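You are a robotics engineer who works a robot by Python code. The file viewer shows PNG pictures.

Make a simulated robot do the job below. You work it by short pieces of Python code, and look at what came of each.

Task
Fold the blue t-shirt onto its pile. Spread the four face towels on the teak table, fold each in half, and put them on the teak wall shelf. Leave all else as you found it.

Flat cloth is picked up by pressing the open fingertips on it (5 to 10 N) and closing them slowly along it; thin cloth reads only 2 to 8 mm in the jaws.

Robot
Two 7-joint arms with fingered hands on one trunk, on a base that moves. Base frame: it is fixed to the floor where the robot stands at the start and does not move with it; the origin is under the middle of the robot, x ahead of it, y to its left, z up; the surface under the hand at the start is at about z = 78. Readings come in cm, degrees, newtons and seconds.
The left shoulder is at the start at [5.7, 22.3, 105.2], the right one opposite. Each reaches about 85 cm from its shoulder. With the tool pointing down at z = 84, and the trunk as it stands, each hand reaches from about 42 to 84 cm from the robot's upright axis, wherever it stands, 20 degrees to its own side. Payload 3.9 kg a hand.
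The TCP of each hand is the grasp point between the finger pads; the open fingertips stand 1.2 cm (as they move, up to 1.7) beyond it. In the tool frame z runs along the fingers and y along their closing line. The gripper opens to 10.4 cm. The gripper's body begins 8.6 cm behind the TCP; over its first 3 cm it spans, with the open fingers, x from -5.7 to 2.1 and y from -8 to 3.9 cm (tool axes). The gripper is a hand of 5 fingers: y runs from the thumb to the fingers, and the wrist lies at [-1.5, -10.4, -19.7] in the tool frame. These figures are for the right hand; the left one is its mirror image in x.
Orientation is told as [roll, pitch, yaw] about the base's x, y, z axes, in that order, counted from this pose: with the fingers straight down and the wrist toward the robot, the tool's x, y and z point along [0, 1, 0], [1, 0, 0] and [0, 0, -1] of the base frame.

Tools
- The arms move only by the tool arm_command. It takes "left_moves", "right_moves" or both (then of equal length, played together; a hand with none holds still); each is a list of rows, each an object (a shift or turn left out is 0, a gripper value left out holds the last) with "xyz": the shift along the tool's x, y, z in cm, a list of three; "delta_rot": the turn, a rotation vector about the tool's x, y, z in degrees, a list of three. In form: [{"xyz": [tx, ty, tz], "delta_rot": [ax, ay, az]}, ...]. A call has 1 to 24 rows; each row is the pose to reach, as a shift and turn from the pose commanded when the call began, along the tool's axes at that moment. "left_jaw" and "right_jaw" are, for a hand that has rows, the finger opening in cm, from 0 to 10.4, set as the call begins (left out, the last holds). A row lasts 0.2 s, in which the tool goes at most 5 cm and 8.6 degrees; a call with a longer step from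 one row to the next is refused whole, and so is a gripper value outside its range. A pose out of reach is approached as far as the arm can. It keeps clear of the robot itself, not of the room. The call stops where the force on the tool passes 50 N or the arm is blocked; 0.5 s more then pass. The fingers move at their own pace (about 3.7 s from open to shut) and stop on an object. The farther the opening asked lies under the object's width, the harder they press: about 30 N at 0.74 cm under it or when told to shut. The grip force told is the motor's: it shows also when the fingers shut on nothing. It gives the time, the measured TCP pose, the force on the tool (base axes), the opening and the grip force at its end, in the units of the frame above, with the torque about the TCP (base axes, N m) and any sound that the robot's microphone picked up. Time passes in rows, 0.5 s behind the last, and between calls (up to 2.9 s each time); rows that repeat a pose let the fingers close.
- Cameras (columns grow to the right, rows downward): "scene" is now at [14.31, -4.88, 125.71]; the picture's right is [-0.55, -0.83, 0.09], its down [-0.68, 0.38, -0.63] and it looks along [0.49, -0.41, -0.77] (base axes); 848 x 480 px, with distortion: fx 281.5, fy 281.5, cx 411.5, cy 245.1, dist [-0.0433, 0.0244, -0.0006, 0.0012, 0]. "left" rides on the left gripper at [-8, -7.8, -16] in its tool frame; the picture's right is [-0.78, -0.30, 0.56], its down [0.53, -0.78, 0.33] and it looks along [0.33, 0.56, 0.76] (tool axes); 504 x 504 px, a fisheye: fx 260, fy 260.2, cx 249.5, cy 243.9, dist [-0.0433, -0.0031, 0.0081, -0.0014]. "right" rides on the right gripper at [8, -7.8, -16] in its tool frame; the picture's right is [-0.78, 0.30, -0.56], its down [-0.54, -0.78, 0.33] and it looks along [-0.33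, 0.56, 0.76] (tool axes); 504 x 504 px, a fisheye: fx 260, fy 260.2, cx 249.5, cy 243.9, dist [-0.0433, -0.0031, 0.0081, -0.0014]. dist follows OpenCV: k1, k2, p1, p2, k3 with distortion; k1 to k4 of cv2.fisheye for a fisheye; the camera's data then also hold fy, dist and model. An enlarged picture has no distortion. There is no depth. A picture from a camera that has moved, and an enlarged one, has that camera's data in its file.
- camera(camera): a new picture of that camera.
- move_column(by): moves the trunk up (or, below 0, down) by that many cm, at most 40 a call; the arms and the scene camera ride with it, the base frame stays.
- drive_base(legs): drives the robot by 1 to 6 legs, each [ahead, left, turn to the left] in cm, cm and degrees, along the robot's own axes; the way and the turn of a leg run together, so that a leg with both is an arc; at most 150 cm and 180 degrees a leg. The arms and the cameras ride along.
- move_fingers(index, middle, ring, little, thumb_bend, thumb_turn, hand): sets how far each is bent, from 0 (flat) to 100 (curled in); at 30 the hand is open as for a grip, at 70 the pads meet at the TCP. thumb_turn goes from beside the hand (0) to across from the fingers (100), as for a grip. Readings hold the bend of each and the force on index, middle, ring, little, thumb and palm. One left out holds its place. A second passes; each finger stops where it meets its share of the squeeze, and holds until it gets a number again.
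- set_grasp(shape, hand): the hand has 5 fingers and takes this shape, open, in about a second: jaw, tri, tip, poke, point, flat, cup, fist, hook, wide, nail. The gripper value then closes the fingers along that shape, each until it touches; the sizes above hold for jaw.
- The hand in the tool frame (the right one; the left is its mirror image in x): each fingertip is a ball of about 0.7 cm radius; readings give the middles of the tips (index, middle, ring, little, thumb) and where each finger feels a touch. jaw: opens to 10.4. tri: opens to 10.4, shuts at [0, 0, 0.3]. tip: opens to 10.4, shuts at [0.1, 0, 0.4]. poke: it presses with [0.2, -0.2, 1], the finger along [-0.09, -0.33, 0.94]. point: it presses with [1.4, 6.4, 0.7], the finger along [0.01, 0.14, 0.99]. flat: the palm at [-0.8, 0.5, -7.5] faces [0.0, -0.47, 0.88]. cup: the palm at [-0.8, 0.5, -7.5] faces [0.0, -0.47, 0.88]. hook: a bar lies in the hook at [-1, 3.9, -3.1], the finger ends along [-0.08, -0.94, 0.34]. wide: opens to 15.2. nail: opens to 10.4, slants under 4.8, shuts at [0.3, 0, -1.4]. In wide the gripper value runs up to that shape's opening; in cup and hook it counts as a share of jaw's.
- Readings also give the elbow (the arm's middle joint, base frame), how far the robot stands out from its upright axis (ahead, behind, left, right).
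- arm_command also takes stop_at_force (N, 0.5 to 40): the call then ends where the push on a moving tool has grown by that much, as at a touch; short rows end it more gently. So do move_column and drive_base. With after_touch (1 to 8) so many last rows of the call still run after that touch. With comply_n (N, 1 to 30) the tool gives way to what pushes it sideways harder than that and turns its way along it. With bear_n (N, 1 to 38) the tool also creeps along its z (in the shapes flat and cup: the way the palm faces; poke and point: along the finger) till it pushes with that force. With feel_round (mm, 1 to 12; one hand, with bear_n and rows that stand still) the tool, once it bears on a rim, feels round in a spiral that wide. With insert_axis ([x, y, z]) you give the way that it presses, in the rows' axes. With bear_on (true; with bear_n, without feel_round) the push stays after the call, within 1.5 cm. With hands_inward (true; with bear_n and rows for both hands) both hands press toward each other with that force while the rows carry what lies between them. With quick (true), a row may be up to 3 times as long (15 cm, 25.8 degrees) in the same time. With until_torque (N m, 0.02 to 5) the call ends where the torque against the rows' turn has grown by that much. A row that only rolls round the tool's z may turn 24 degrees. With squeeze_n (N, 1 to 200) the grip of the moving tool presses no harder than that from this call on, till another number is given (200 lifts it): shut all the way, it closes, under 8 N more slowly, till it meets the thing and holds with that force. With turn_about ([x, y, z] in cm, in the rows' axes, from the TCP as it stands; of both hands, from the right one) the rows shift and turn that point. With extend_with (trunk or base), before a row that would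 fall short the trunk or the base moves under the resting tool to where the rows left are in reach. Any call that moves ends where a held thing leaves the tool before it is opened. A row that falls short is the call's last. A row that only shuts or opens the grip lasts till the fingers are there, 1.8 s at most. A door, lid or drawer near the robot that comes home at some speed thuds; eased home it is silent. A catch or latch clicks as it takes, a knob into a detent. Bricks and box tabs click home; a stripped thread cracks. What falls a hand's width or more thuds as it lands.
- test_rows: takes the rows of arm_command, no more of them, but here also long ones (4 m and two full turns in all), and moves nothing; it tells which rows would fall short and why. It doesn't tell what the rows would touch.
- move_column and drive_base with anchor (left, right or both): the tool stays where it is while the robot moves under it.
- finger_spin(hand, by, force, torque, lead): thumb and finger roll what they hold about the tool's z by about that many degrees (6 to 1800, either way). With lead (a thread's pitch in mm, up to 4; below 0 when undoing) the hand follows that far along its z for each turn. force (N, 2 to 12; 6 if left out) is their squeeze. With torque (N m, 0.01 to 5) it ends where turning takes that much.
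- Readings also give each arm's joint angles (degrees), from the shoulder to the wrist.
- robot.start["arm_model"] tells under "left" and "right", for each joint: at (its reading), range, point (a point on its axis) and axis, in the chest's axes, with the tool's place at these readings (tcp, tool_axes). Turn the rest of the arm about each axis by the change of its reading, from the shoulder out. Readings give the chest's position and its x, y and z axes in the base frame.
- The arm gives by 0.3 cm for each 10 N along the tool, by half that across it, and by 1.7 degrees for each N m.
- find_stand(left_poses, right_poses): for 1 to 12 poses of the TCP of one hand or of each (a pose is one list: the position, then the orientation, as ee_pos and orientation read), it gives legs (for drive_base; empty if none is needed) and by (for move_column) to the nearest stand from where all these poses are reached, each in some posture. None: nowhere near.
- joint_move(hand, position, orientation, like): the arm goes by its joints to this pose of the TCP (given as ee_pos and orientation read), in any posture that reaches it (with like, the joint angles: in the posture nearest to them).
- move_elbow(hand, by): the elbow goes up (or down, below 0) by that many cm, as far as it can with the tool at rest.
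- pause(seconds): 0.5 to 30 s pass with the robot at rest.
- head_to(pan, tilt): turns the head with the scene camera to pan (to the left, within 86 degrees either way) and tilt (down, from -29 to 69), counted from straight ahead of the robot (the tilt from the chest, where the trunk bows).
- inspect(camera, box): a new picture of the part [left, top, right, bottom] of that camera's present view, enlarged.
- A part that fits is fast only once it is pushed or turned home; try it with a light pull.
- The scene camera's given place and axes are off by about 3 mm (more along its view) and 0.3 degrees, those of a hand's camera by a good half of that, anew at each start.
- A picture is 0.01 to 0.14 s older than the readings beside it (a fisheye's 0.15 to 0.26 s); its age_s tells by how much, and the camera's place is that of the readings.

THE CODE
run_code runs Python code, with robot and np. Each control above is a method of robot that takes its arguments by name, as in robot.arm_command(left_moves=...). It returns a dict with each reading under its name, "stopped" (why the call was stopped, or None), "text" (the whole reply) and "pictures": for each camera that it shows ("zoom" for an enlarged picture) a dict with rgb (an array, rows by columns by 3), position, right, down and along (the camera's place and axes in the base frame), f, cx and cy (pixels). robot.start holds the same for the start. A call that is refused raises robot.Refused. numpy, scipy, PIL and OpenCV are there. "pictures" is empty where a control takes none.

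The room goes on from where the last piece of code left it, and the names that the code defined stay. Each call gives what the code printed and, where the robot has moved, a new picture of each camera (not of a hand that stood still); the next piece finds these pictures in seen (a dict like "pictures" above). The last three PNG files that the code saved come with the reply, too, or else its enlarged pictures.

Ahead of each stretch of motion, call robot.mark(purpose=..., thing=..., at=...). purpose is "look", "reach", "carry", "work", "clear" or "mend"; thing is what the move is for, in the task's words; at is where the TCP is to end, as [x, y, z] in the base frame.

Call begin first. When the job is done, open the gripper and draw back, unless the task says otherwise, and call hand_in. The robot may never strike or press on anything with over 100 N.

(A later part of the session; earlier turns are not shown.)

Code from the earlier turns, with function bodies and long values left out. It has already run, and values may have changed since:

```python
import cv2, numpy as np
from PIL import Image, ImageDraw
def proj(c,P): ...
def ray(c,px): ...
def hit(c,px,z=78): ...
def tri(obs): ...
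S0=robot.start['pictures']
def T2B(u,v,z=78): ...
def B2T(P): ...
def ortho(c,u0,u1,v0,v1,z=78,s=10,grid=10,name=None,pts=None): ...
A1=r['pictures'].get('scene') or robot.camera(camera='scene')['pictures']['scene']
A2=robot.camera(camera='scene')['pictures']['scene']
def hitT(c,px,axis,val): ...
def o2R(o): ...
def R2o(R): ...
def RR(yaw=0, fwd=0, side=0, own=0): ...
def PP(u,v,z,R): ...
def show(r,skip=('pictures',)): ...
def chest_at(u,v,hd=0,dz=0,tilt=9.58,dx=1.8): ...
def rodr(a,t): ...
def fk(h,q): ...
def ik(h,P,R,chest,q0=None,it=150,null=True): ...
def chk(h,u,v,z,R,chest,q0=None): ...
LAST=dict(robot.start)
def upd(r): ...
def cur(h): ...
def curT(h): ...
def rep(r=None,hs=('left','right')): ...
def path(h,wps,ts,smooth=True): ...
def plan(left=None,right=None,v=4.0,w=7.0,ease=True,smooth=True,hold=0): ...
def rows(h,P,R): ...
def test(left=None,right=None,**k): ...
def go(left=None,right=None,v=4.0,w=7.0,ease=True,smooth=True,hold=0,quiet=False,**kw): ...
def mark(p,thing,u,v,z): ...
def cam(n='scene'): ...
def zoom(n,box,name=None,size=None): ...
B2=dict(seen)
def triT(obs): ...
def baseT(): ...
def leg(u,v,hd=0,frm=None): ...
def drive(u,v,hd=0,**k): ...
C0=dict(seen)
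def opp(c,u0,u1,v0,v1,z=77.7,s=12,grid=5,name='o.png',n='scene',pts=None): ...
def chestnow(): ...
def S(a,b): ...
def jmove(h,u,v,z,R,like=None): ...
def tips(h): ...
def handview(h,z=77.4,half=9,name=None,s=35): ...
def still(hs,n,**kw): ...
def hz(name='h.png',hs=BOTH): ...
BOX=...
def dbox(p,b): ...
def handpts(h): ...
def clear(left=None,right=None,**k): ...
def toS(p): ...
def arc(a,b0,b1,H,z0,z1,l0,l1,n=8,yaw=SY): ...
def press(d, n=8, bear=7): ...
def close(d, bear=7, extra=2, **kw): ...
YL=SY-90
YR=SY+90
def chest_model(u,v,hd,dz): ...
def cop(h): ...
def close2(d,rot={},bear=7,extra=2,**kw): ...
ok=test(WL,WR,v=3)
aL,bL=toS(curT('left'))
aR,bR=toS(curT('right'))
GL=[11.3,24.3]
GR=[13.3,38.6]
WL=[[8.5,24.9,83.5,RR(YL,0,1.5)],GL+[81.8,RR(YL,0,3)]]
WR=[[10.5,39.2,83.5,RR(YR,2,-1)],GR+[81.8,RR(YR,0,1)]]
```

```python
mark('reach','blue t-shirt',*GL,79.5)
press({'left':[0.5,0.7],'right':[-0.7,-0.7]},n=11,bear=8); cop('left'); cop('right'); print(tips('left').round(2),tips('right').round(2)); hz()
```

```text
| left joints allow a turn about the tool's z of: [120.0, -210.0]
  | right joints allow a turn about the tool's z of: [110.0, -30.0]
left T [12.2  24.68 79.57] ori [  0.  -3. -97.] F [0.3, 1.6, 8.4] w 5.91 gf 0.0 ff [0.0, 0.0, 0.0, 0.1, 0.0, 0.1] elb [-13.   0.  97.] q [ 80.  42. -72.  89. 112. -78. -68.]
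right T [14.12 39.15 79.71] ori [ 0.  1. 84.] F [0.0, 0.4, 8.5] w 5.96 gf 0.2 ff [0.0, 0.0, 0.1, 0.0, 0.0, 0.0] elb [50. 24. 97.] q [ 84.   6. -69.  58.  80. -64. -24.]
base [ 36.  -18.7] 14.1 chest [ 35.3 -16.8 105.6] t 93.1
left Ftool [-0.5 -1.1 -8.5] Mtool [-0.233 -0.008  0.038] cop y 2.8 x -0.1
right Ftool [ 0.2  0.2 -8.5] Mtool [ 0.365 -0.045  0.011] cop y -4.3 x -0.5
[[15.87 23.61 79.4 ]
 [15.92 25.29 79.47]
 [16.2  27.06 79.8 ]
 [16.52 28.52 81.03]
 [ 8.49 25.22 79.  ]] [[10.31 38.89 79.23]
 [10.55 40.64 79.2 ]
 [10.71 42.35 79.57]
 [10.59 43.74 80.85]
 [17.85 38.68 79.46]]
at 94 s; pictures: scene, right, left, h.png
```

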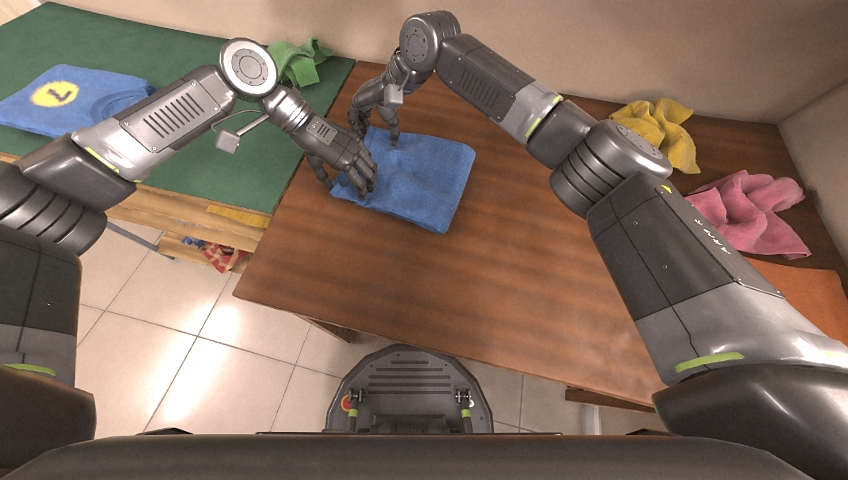

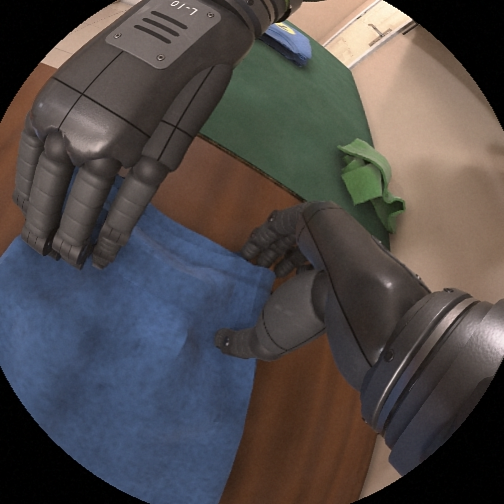

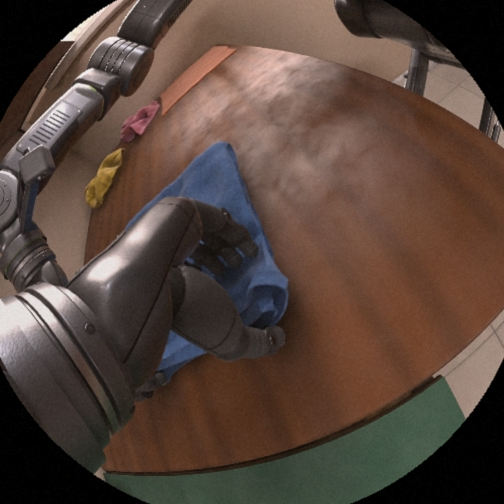

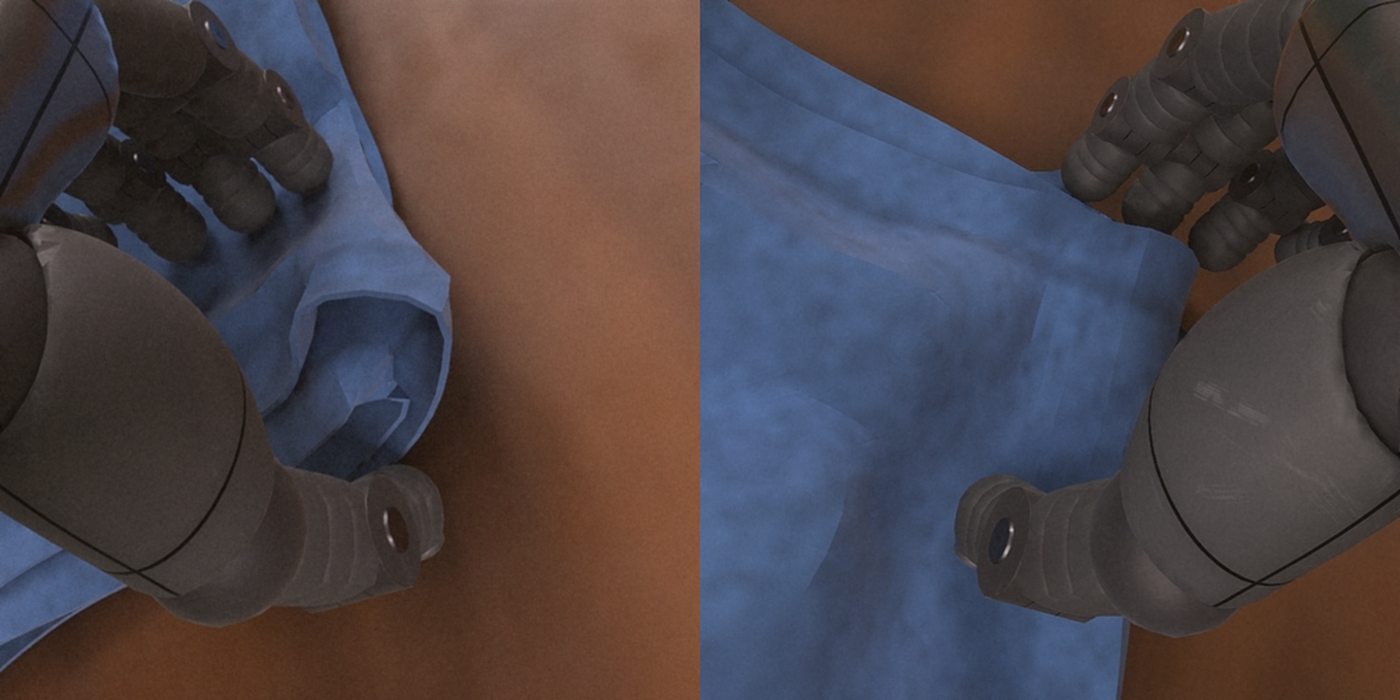

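```python
def leanx(h):
    # present lean about tool x; >0: fingers lower than thumb
    P,R=cur(h); return -np.degrees(np.arcsin(R[2,1]))
def scoop(d,dh,bear=7,cap=12,pre=2,extra=2,**kw):
    # d: share of travel along y; dh: wanted height of thumb over fingers (cm) per hand
    w0={h:LAST[h+'_gripper_width'] for h in d}
    ang=lambda h,w: float(np.clip(np.degrees(np.arcsin(np.clip((dh[h]-0.15)/(w+1.45),-1,1))),-cap,cap))
    if pre:
        r=upd(robot.arm_command(**{h+'_moves':[{'xyz':[0,0,0],'delta_rot':[ang(h,w0[h])-leanx(h),0,0]}]*pre for h in d},bear_n=bear))
        for h in d: cop(h); print(LAST[h+'_finger forces'])
    n=int(np.ceil(max(w0.values())/0.56))+extra; mv={}
    for h,s in d.items():
        l0=leanx(h); P,R=cur(h); yh=np.array([R[0,1],R[1,1],0]); yh=R.T@(yh/np.linalg.norm(yh))
        mv[h+'_moves']=[{'xyz':[float(x) for x in yh*s*min(w0[h]/2,0.28*(i+1))],'delta_rot':[ang(h,max(0,w0[h]-0.56*(i+1)))-l0,0,0]} for i in range(n)]
    r=upd(robot.arm_command(**mv,**{h+'_jaw':0 for h in d},bear_n=bear,**kw)); rep(r,tuple(d)); return r
print(leanx('left'),leanx('right'))
scoop({'left':1,'right':-1},{'left':-0.55,'right':0.6},bear=8); hz()
zc=opp(cam(),0,50,10,50,z=79.2,s=22)
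```

```text
-3.2 1.2999999999999998
left Ftool [-0.2 -0.2 -6.6] Mtool [-0.032 -0.019  0.028] cop y 0.5 x -0.3
[0.1, 0.0, 0.0, 0.1, 1.5, 0.1]
right Ftool [-0.7 -0.7 -5.6] Mtool [ 0.216  0.013 -0.042] cop y -3.9 x 0.2
[0.0, 0.0, 0.0, 0.0, 0.1, 0.1]
  | left joints allow a turn about the tool's z of: [120.0, -210.0]
  | right joints allow a turn about the tool's z of: [100.0, -30.0]
left T [15.24 24.45 79.71] ori [  1. -12. -96.] F [0.6, -1.1, 8.6] w 0.0 gf 30.0 ff [0.0, 0.0, 0.1, 0.1, 0.0, 0.0] elb [-12.   0.  95.] q [ 76.  40. -68.  89. 117. -75. -71.]
right T [17.06 38.82 79.63] ori [ 0. 12. 84.] F [-0.9, -0.2, 7.9] w 0.0 gf 29.8 ff [0.0, 0.0, 0.0, 0.0, 0.0, 0.1] elb [49. 24. 98.] q [ 87.   5. -72.  56.  80. -73. -23.]
base [ 36.  -18.7] 14.1 chest [ 35.3 -16.8 105.6] t 98.8
at 102 s; pictures: scene, right, left, h.png, o.png
```

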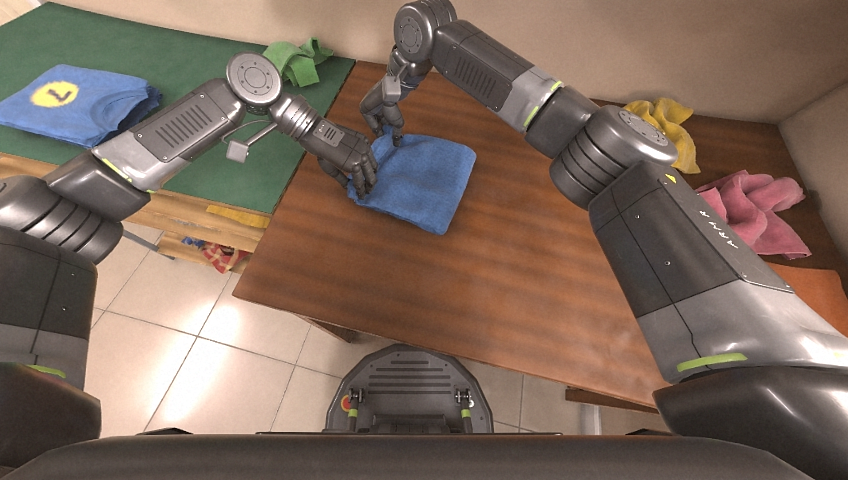

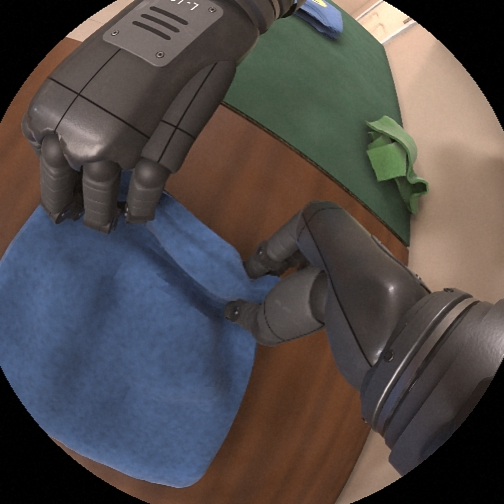

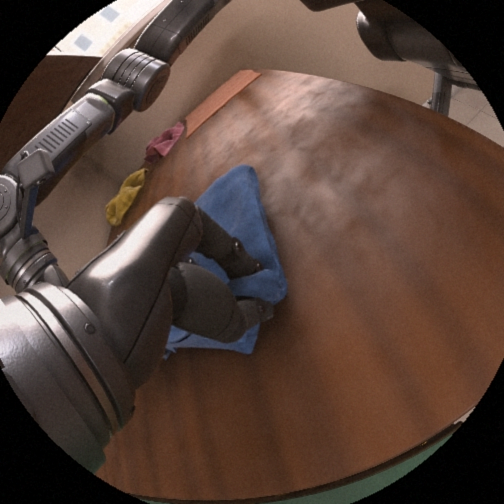

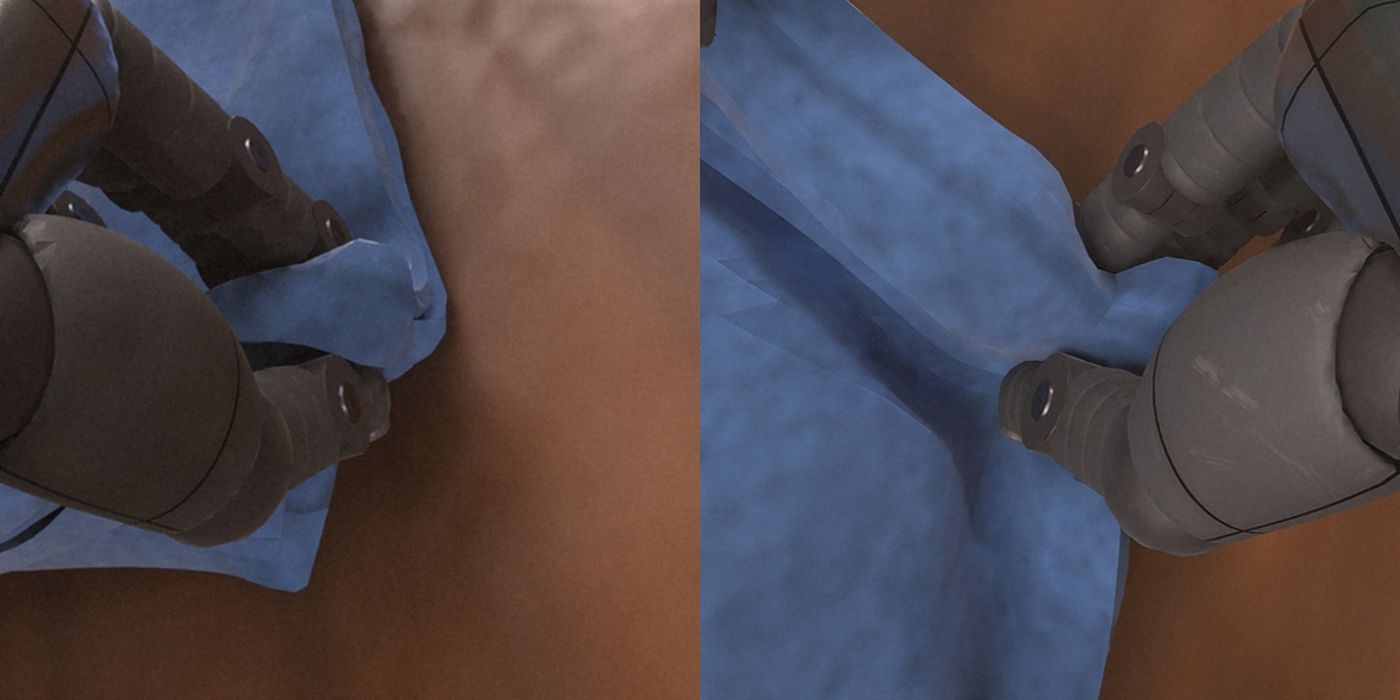

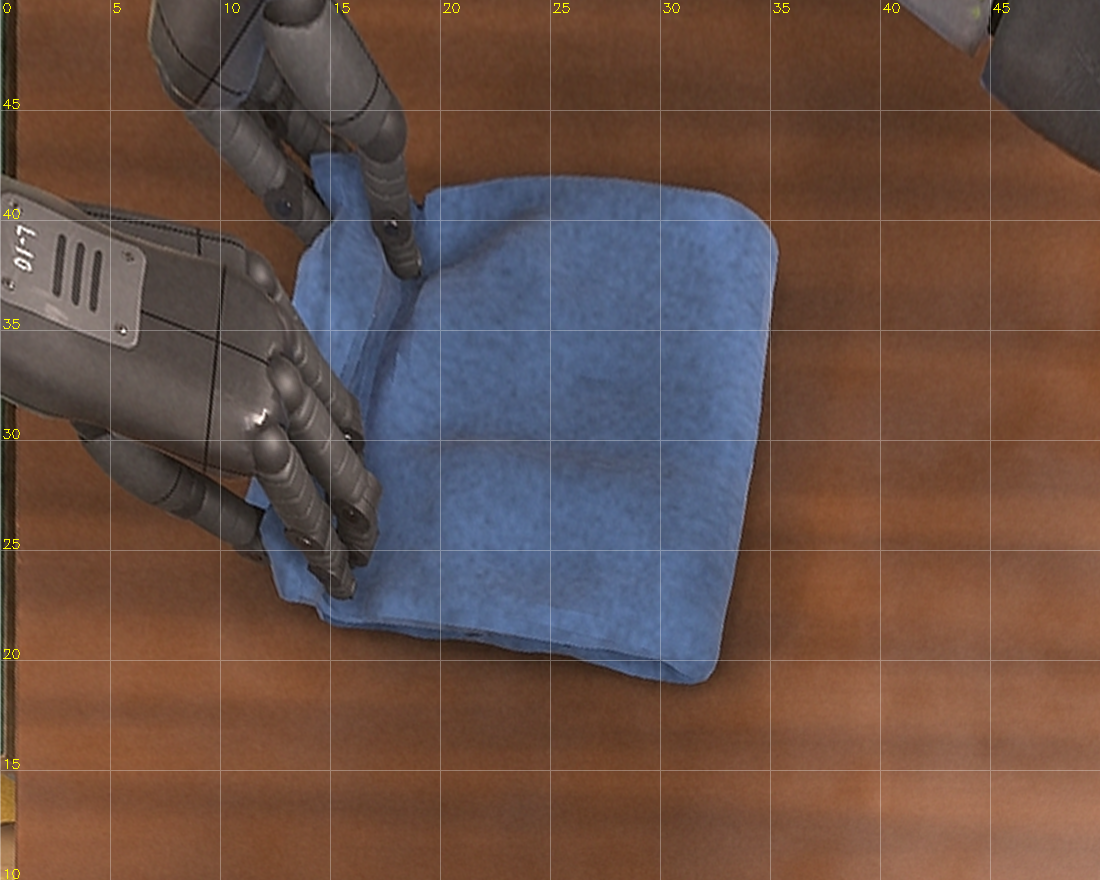

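```python
pl=curT('left'); pr=curT('right')
WL=[[pl[0]+0.3,pl[1],82.5,RR(YL,0,6)],[pl[0]+2,pl[1]-0.5,87.5,RR(YL,0,3)]]; WR=[[pr[0]+0.3,pr[1],82.5,RR(YR,2,3)],[pr[0]+2,pr[1]-0.5,87.5,RR(YR,8,-14)]]
clear(WL,WR)
mark('carry','blue t-shirt',-44,23,84)
if test(WL,WR,v=2):
    r=go(WL,WR,v=2); hz(); zoom('scene',[280,80,520,250],'z1.png',1.5)
```

```text
left {'teak': (np.float64(3.6), 'wrist')}
right {'teak': (np.float64(5.9), 'wrist')}
N 5 ['every row is in reach']
  | left joints allow a turn about the tool's z of: [130.0, -240.0]
  | right joints allow a turn about the tool's z of: [200.0, -90.0]
left T [17.21 23.94 87.06] ori [ -0.  -3. -96.] F [1.1, -1.1, 0.1] w 0.0 gf 29.9 ff [0.0, 0.0, 0.0, 0.0, 0.0, 0.0] elb [-12.   3. 100.] q [ 87.  38. -70.  95. 113. -80. -54.]
right T [19.15 38.34 87.1 ] ori [ -6. -15.  83.] F [-0.9, 0.6, -0.2] w 0.0 gf 30.6 ff [0.0, 0.0, 0.1, 0.1, 0.0, 0.1] elb [61. 23. 95.] q [ 79.  24. -61.  87.  77. -56. -18.]
base [ 36.  -18.7] 14.1 chest [ 35.3 -16.7 105.6] t 104.2
at 104 s; pictures: scene, right, left, h.png, z1.png
```

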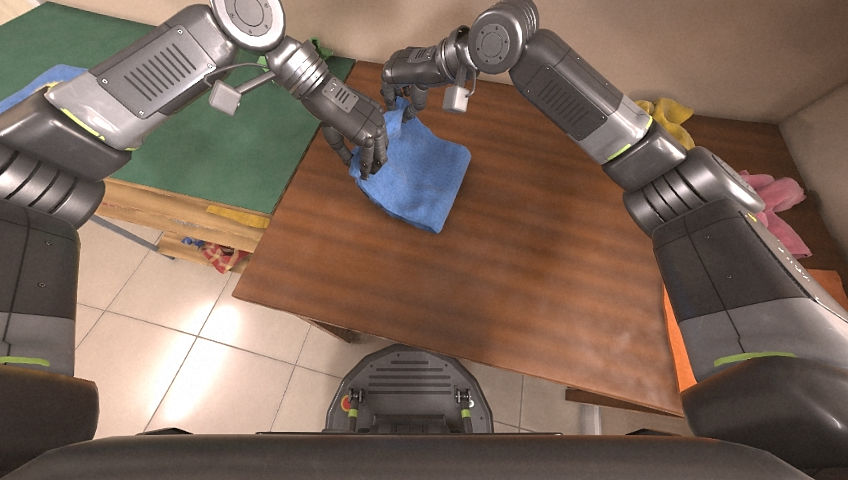

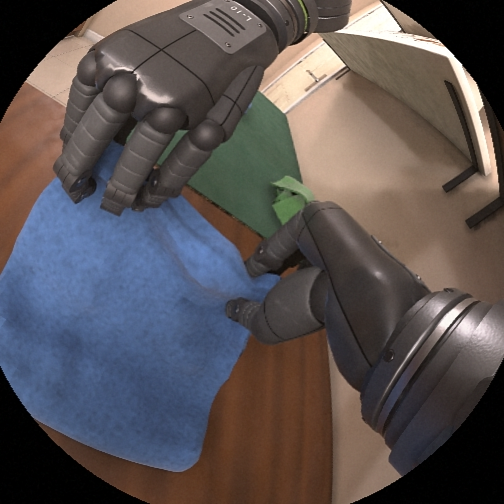

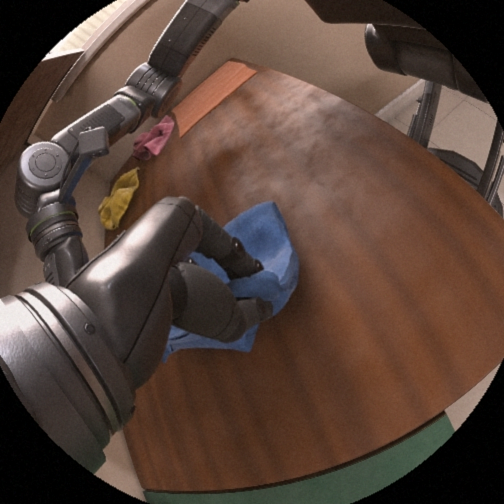

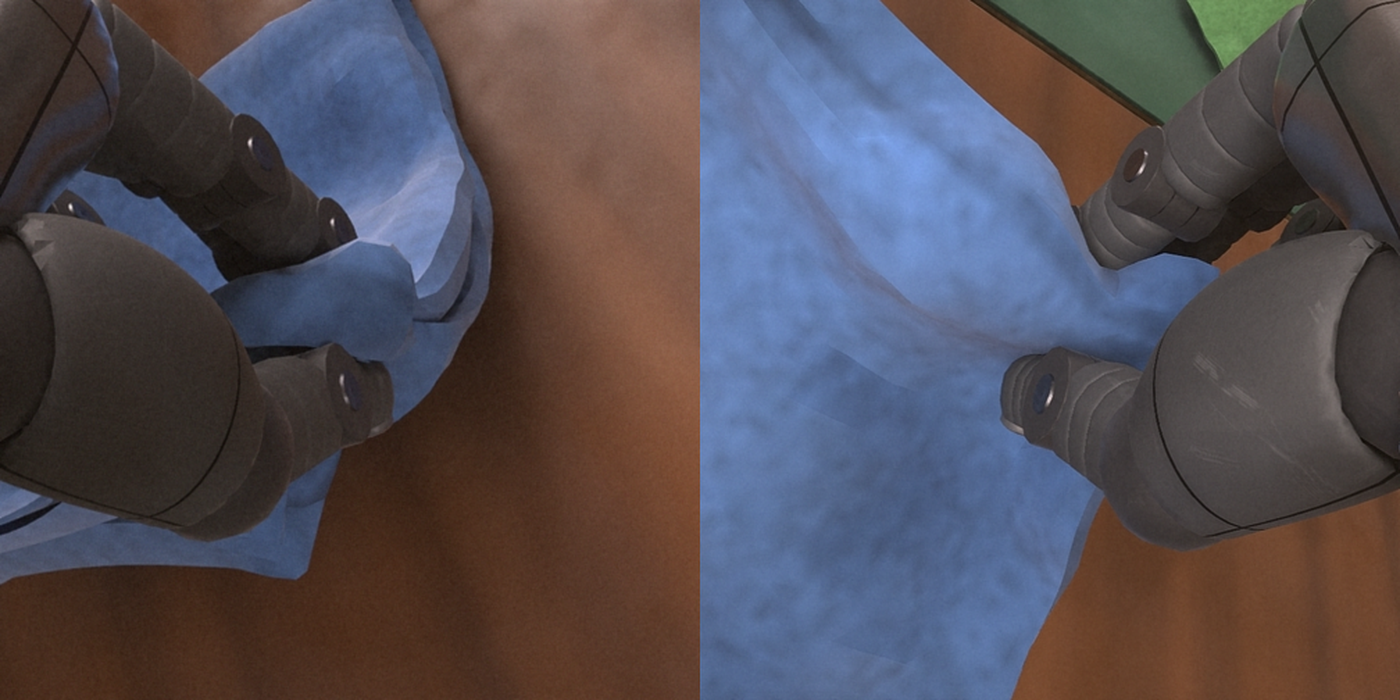

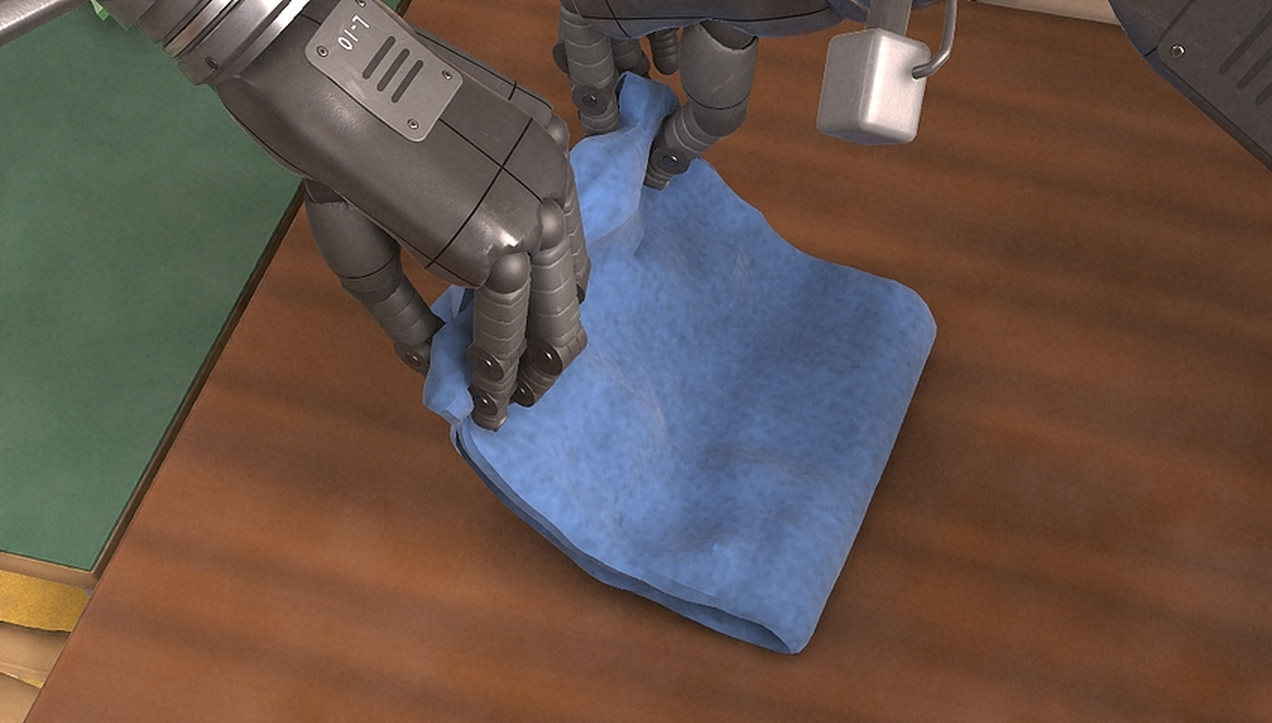

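```python
pl=curT('left'); pr=curT('right')
WL=[[pl[0]+3,21.8,93,RR(YL,8,-2)],[pl[0]+5,19,99,RR(YL,10,-6)],[pl[0]+5,17.5,103.5,RR(YL,8,-8)]]
WR=[[pr[0]+3,36.2,93,RR(YR,10,-32)],[pr[0]+5,33.4,99,RR(YR,10,-46)],[pr[0]+5,31.9,103.5,RR(YR,10,-52)]]
clear(WL,WR)
if test(WL,WR,v=2.5):
    r=go(WL,WR,v=2.5); hz()
```

```text
left {'teak': (np.float64(1.5), 'wrist')}
right {'teak': (np.float64(2.6), 'wrist')}
N 9 ['every row is in reach']
  | left joints allow a turn about the tool's z of: [140.0, -230.0]
  | right joints allow a turn about the tool's z of: [0.0, -180.0]
left T [ 22.16  17.48 103.46] ori [  7.   9. -97.] F [1.0, -0.7, 0.1] w 0.0 gf 30.4 ff [0.0, 0.0, 0.0, 0.0, 0.0, 0.0] elb [ -9.   5. 111.] q [109.  32. -64. 107. 116. -88. -30.]
right T [ 24.15  31.83 103.45] ori [ -2. -53.  79.] F [-0.8, 0.5, -0.2] w 0.0 gf 30.1 ff [0.1, 0.0, 0.0, 0.1, 0.1, 0.1] elb [70. 19. 92.] q [ 66.  40. -42. 114.  85. -32. -10.]
base [ 36.  -18.7] 14.1 chest [ 35.4 -16.7 105.6] t 107.2
at 108 s; pictures: scene, right, left, h.png
```

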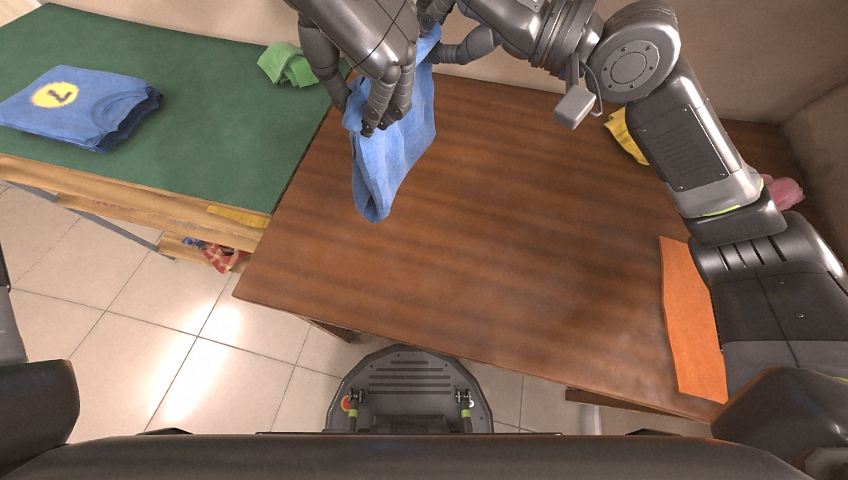

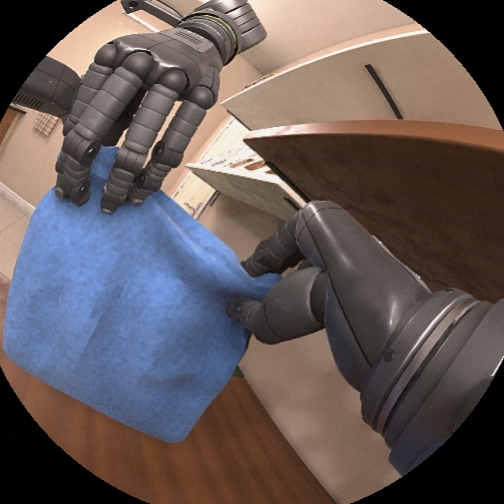

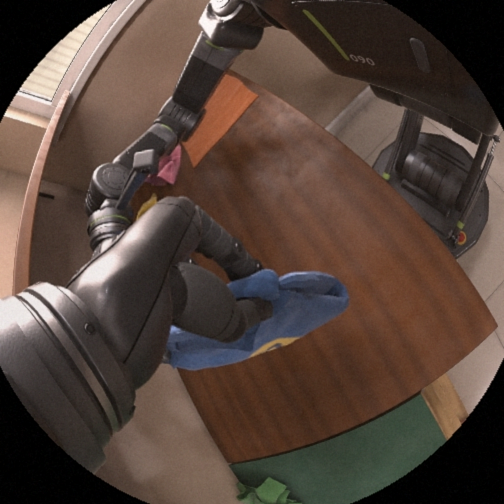

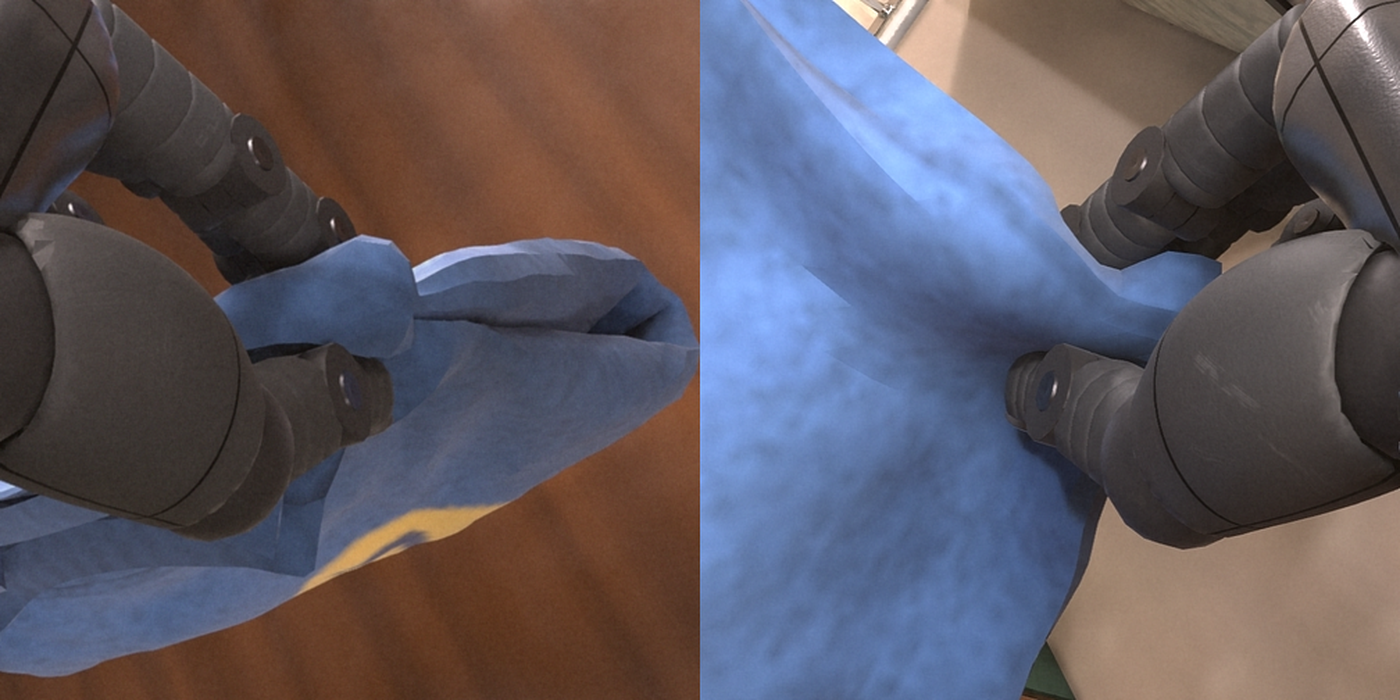

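```python
D0=dict(seen)
print('near bottom',triT([(D0['scene'],(375,222)),(D0['right'],(6,350)),(D0['left'],(349,297))]))
print('far bottom',triT([(D0['scene'],(435,138)),(D0['right'],(178,442))]))
print('cabinet',B2T(hit(A2,(46,330),0)).round(0),B2T(hit(A2,(0,430),0)).round(0),'bin',B2T(hit(B2['scene'],(238,310),0)).round(0))
print('rack left foot',B2T(hit(A2,(357,305),0)).round(0),'table foot',B2T(hit(A2,(471,476),0)).round(0))
print('red cloth',triT([(S0['scene'],(137,388)),(A2,(392,335)),(C0['scene'],(222,347))]))
print('white shelf FR',triT([(B2['scene'],(588,199)),(C0['scene'],(208,43)),(A1,(231,222))]))
```

```text
near bottom (array([20.5, 16.4, 83.7]), array([2.9, 2.4, 2.7]))
far bottom (array([26.9, 34.7, 86.5]), array([2. , 3.1]))
cabinet [-210. -126.   -0.] [-146. -131.   -0.] bin [-179.  -27.    0.]
rack left foot [-91.  16.   0.] table foot [5. 1. 0.]
red cloth (array([-56.1,  15.9,   6.7]), array([12.1,  1.2,  9.2]))
white shelf FR (array([ -0.8,  43.1, 119.2]), array([2.1, 1.7, 2.2]))
at 108 s; pictures: none, as the robot has not moved
```

```python
def drive_via(pts,**k):
    frm=baseT(); legs=[]
    for p in pts: legs.append(leg(*p,frm=frm)); frm=p
    r=upd(robot.drive_base(legs=legs,**k)); rep(r); return r
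mark('carry','blue t-shirt',-60,14,103.5)
r=drive_via([(16,-34,17),(-16,-34,20),(-42,-20,22.5)])
zc=opp(cam(),-75,-25,10,50,z=81.2,s=22)
```

```text
left T [-60.97  13.76 103.49] ori [  7.   9. -88.] F [0.9, -0.7, -0.2] w 0.0 gf 29.6 ff [0.0, 0.0, 0.1, 0.1, 0.2, 0.0] elb [-90.  -3. 111.] q [109.  32. -64. 107. 116. -89. -30.]
right T [-61.21  28.3  103.52] ori [ -2. -53.  88.] F [-0.5, 0.2, 0.2] w 0.0 gf 30.0 ff [0.0, 0.0, 0.0, 0.0, 0.1, 0.0] elb [-14.  22.  92.] q [ 66.  40. -42. 114.  85. -32. -10.]
base [-41.9 -20. ] 22.6 chest [-42.7 -17.9 105.6] t 113.6
at 114 s; pictures: scene, right, left, o.png
```

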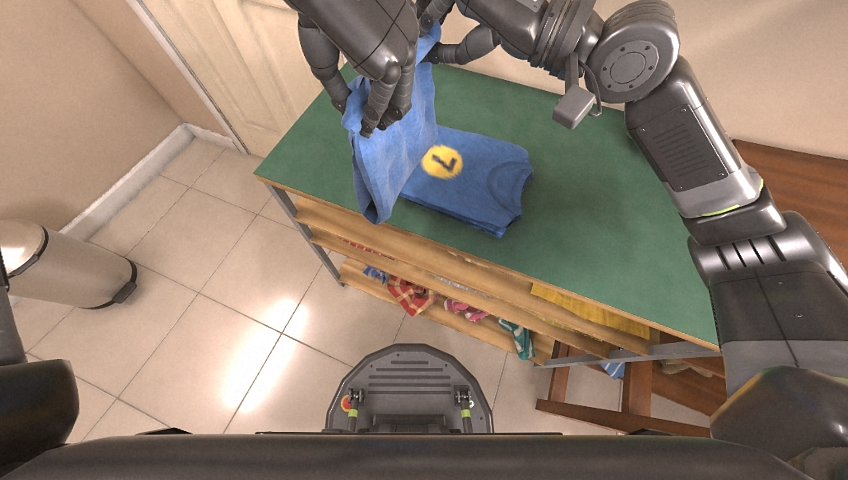

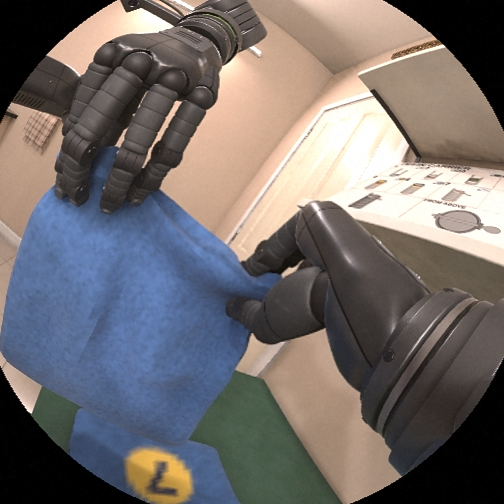

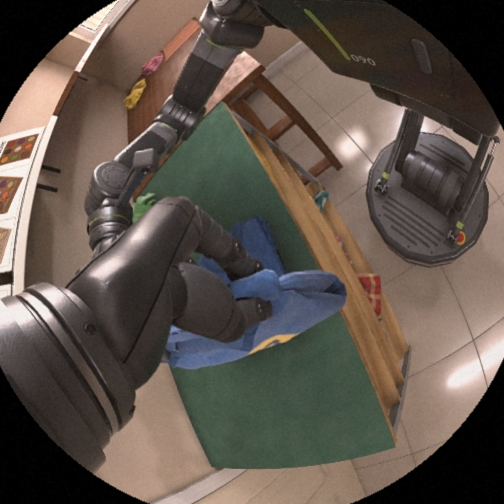

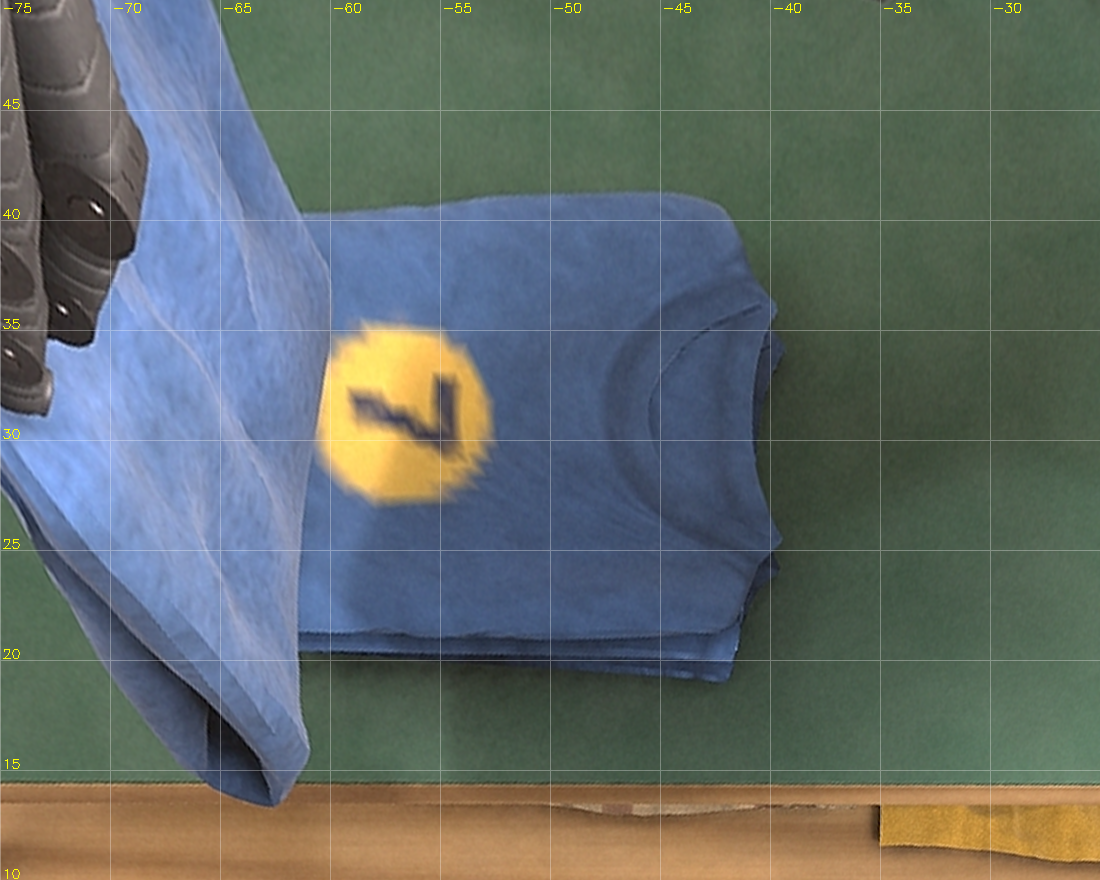

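```python
E0=dict(seen)
print('print',triT([(E0['scene'],(442,162)),(E0['right'],(158,475))]))
print('near bottom',triT([(E0['scene'],(376,222)),(E0['right'],(2,352)),(E0['left'],(346,295))]))
BOX['white']=([-100,40,115.8],[0.5,67,150])
vl,vr=23.3,37.8; x0=-63.3
prof=[(-63.0,103.3,-8,-52),(-61.0,100.5,-11,-48),(-56.3,97.3,-15,-42),(-51.6,93.5,-19,-36),(-47.8,89.6,-22,-31),(-45.2,86.3,-25,-27),(-44.3,84.6,-25,-25)]
WL=[[u,vl,z,RR(-89,5,sl)] for u,z,sl,sr in prof]; WR=[[u-0.2,vr,z-0.3,RR(91,5,sr)] for u,z,sl,sr in prof]
clear(WL,WR)
mark('carry','blue t-shirt',*WL[-1][:3])
if test(WL,WR,v=2.2):
    r=go(WL,WR,v=2.2); hz(); zc=opp(cam(),-75,-25,10,50,z=83,s=22)
```

```text
print (array([-57.1,  31.7,  80.7]), array([1.7, 2.4]))
near bottom (array([-62.1,  12.5,  83.8]), array([2. , 3.5, 3.4]))
left {}
right {'white': (np.float64(2.3), 'wrist')}
N 20 ['every row is in reach']
  | left joints allow a turn about the tool's z of: [50.0, -110.0]
  | right joints allow a turn about the tool's z of: [100.0, -140.0]
left T [-44.35  23.28  84.6 ] ori [  5.  25. -89.] F [1.3, -0.4, 0.5] w 0.0 gf 30.7 ff [0.1, 0.0, 0.1, 0.0, 0.1, 0.0] elb [-73.   9. 106.] q [102.  -5. -89.  84.  93. -78. -25.]
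right T [-44.5   37.8   84.31] ori [ -5. -25.  91.] F [-0.3, 0.9, 1.5] w 0.0 gf 30.2 ff [0.0, 0.0, 0.1, 0.0, 0.0, 0.0] elb [-5. 18. 92.] q [ 53.  56. -38.  99. 106. -53. -49.]
base [-41.9 -20. ] 22.6 chest [-42.6 -17.8 105.5] t 119.4
at 121 s; pictures: scene, right, left, h.png, o.png
```

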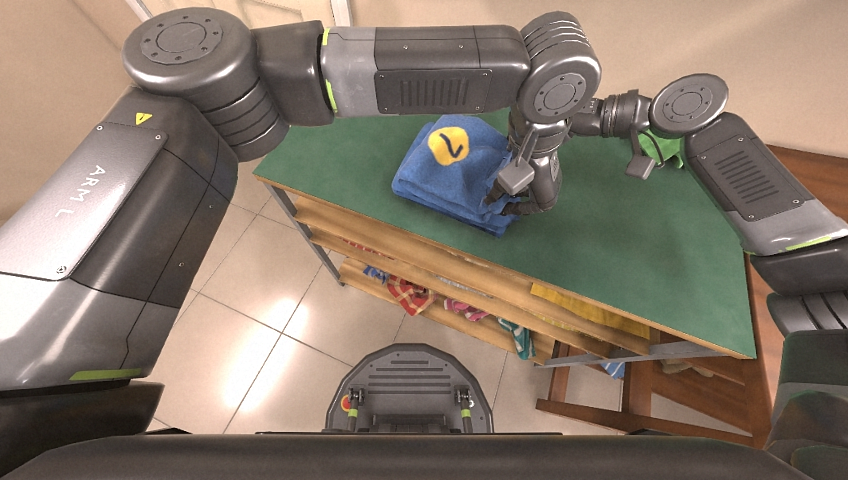

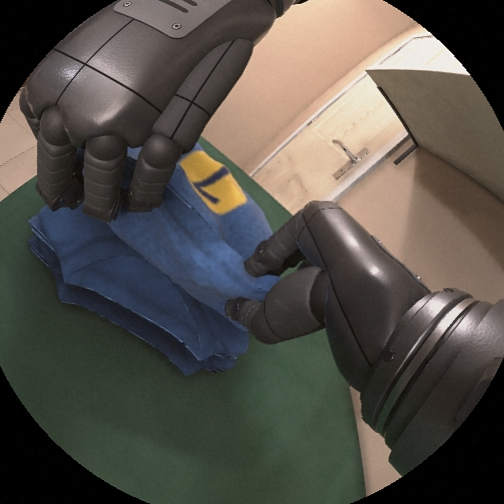

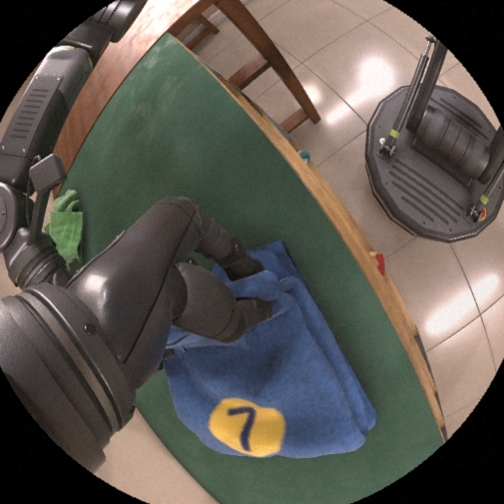

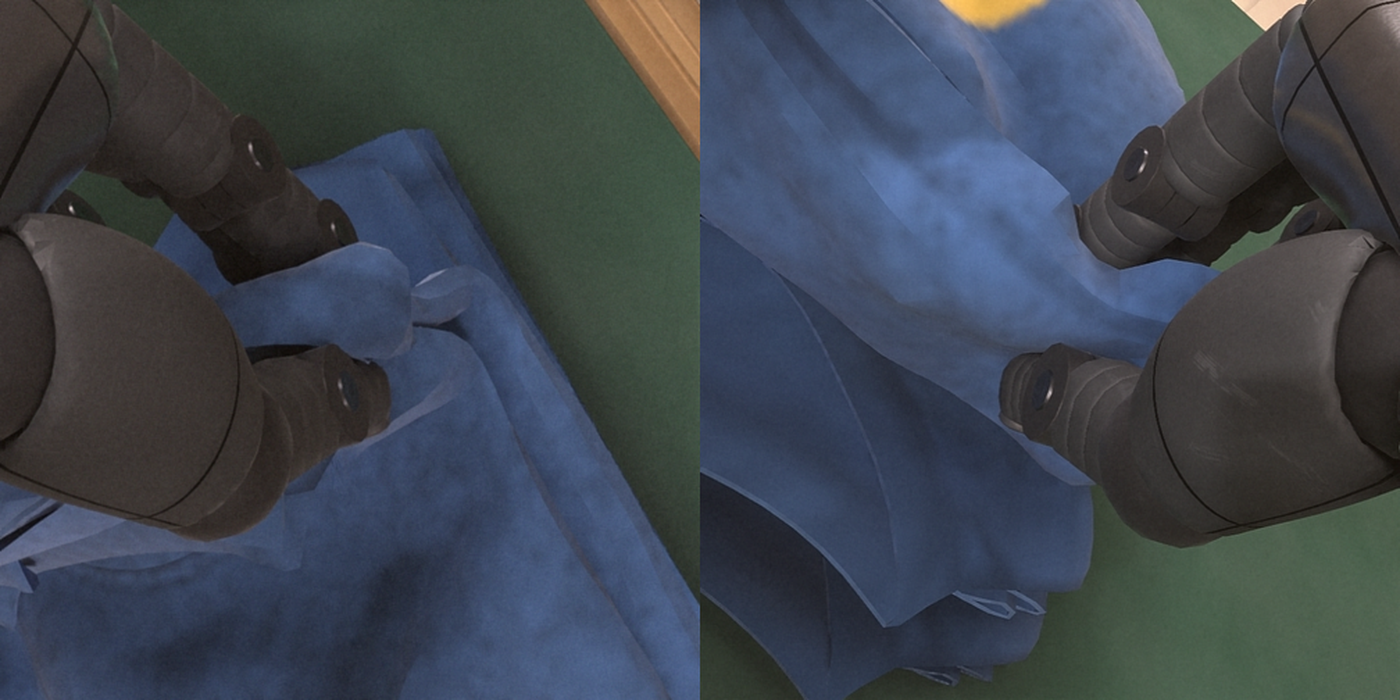

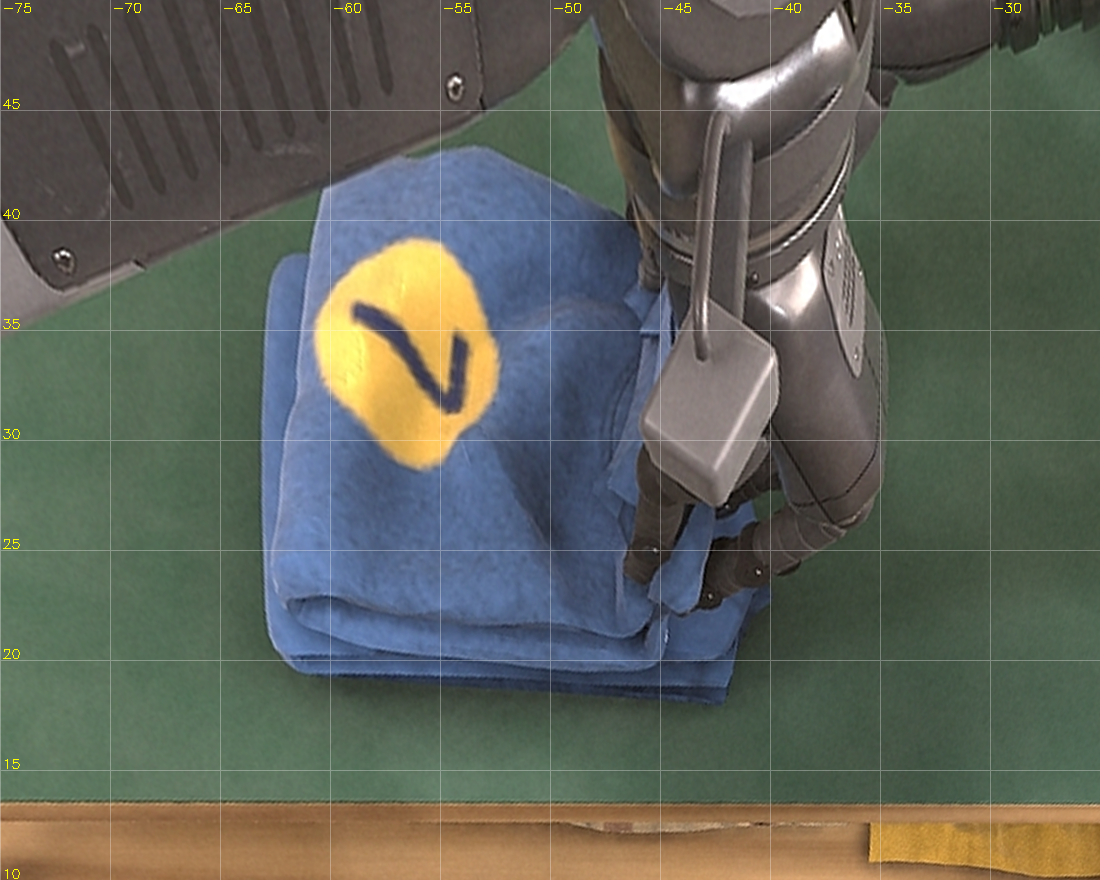

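```python
F0=dict(seen)
Za=zoom('scene',[380,100,540,245],'z1.png',1.5); Zb=zoom('left',[140,230,400,490],'z2.png',2); Zc=zoom('right',[100,120,300,320],'z3.png',2)
```

```text
at 121 s; pictures: z1.png, z2.png, z3.png
```

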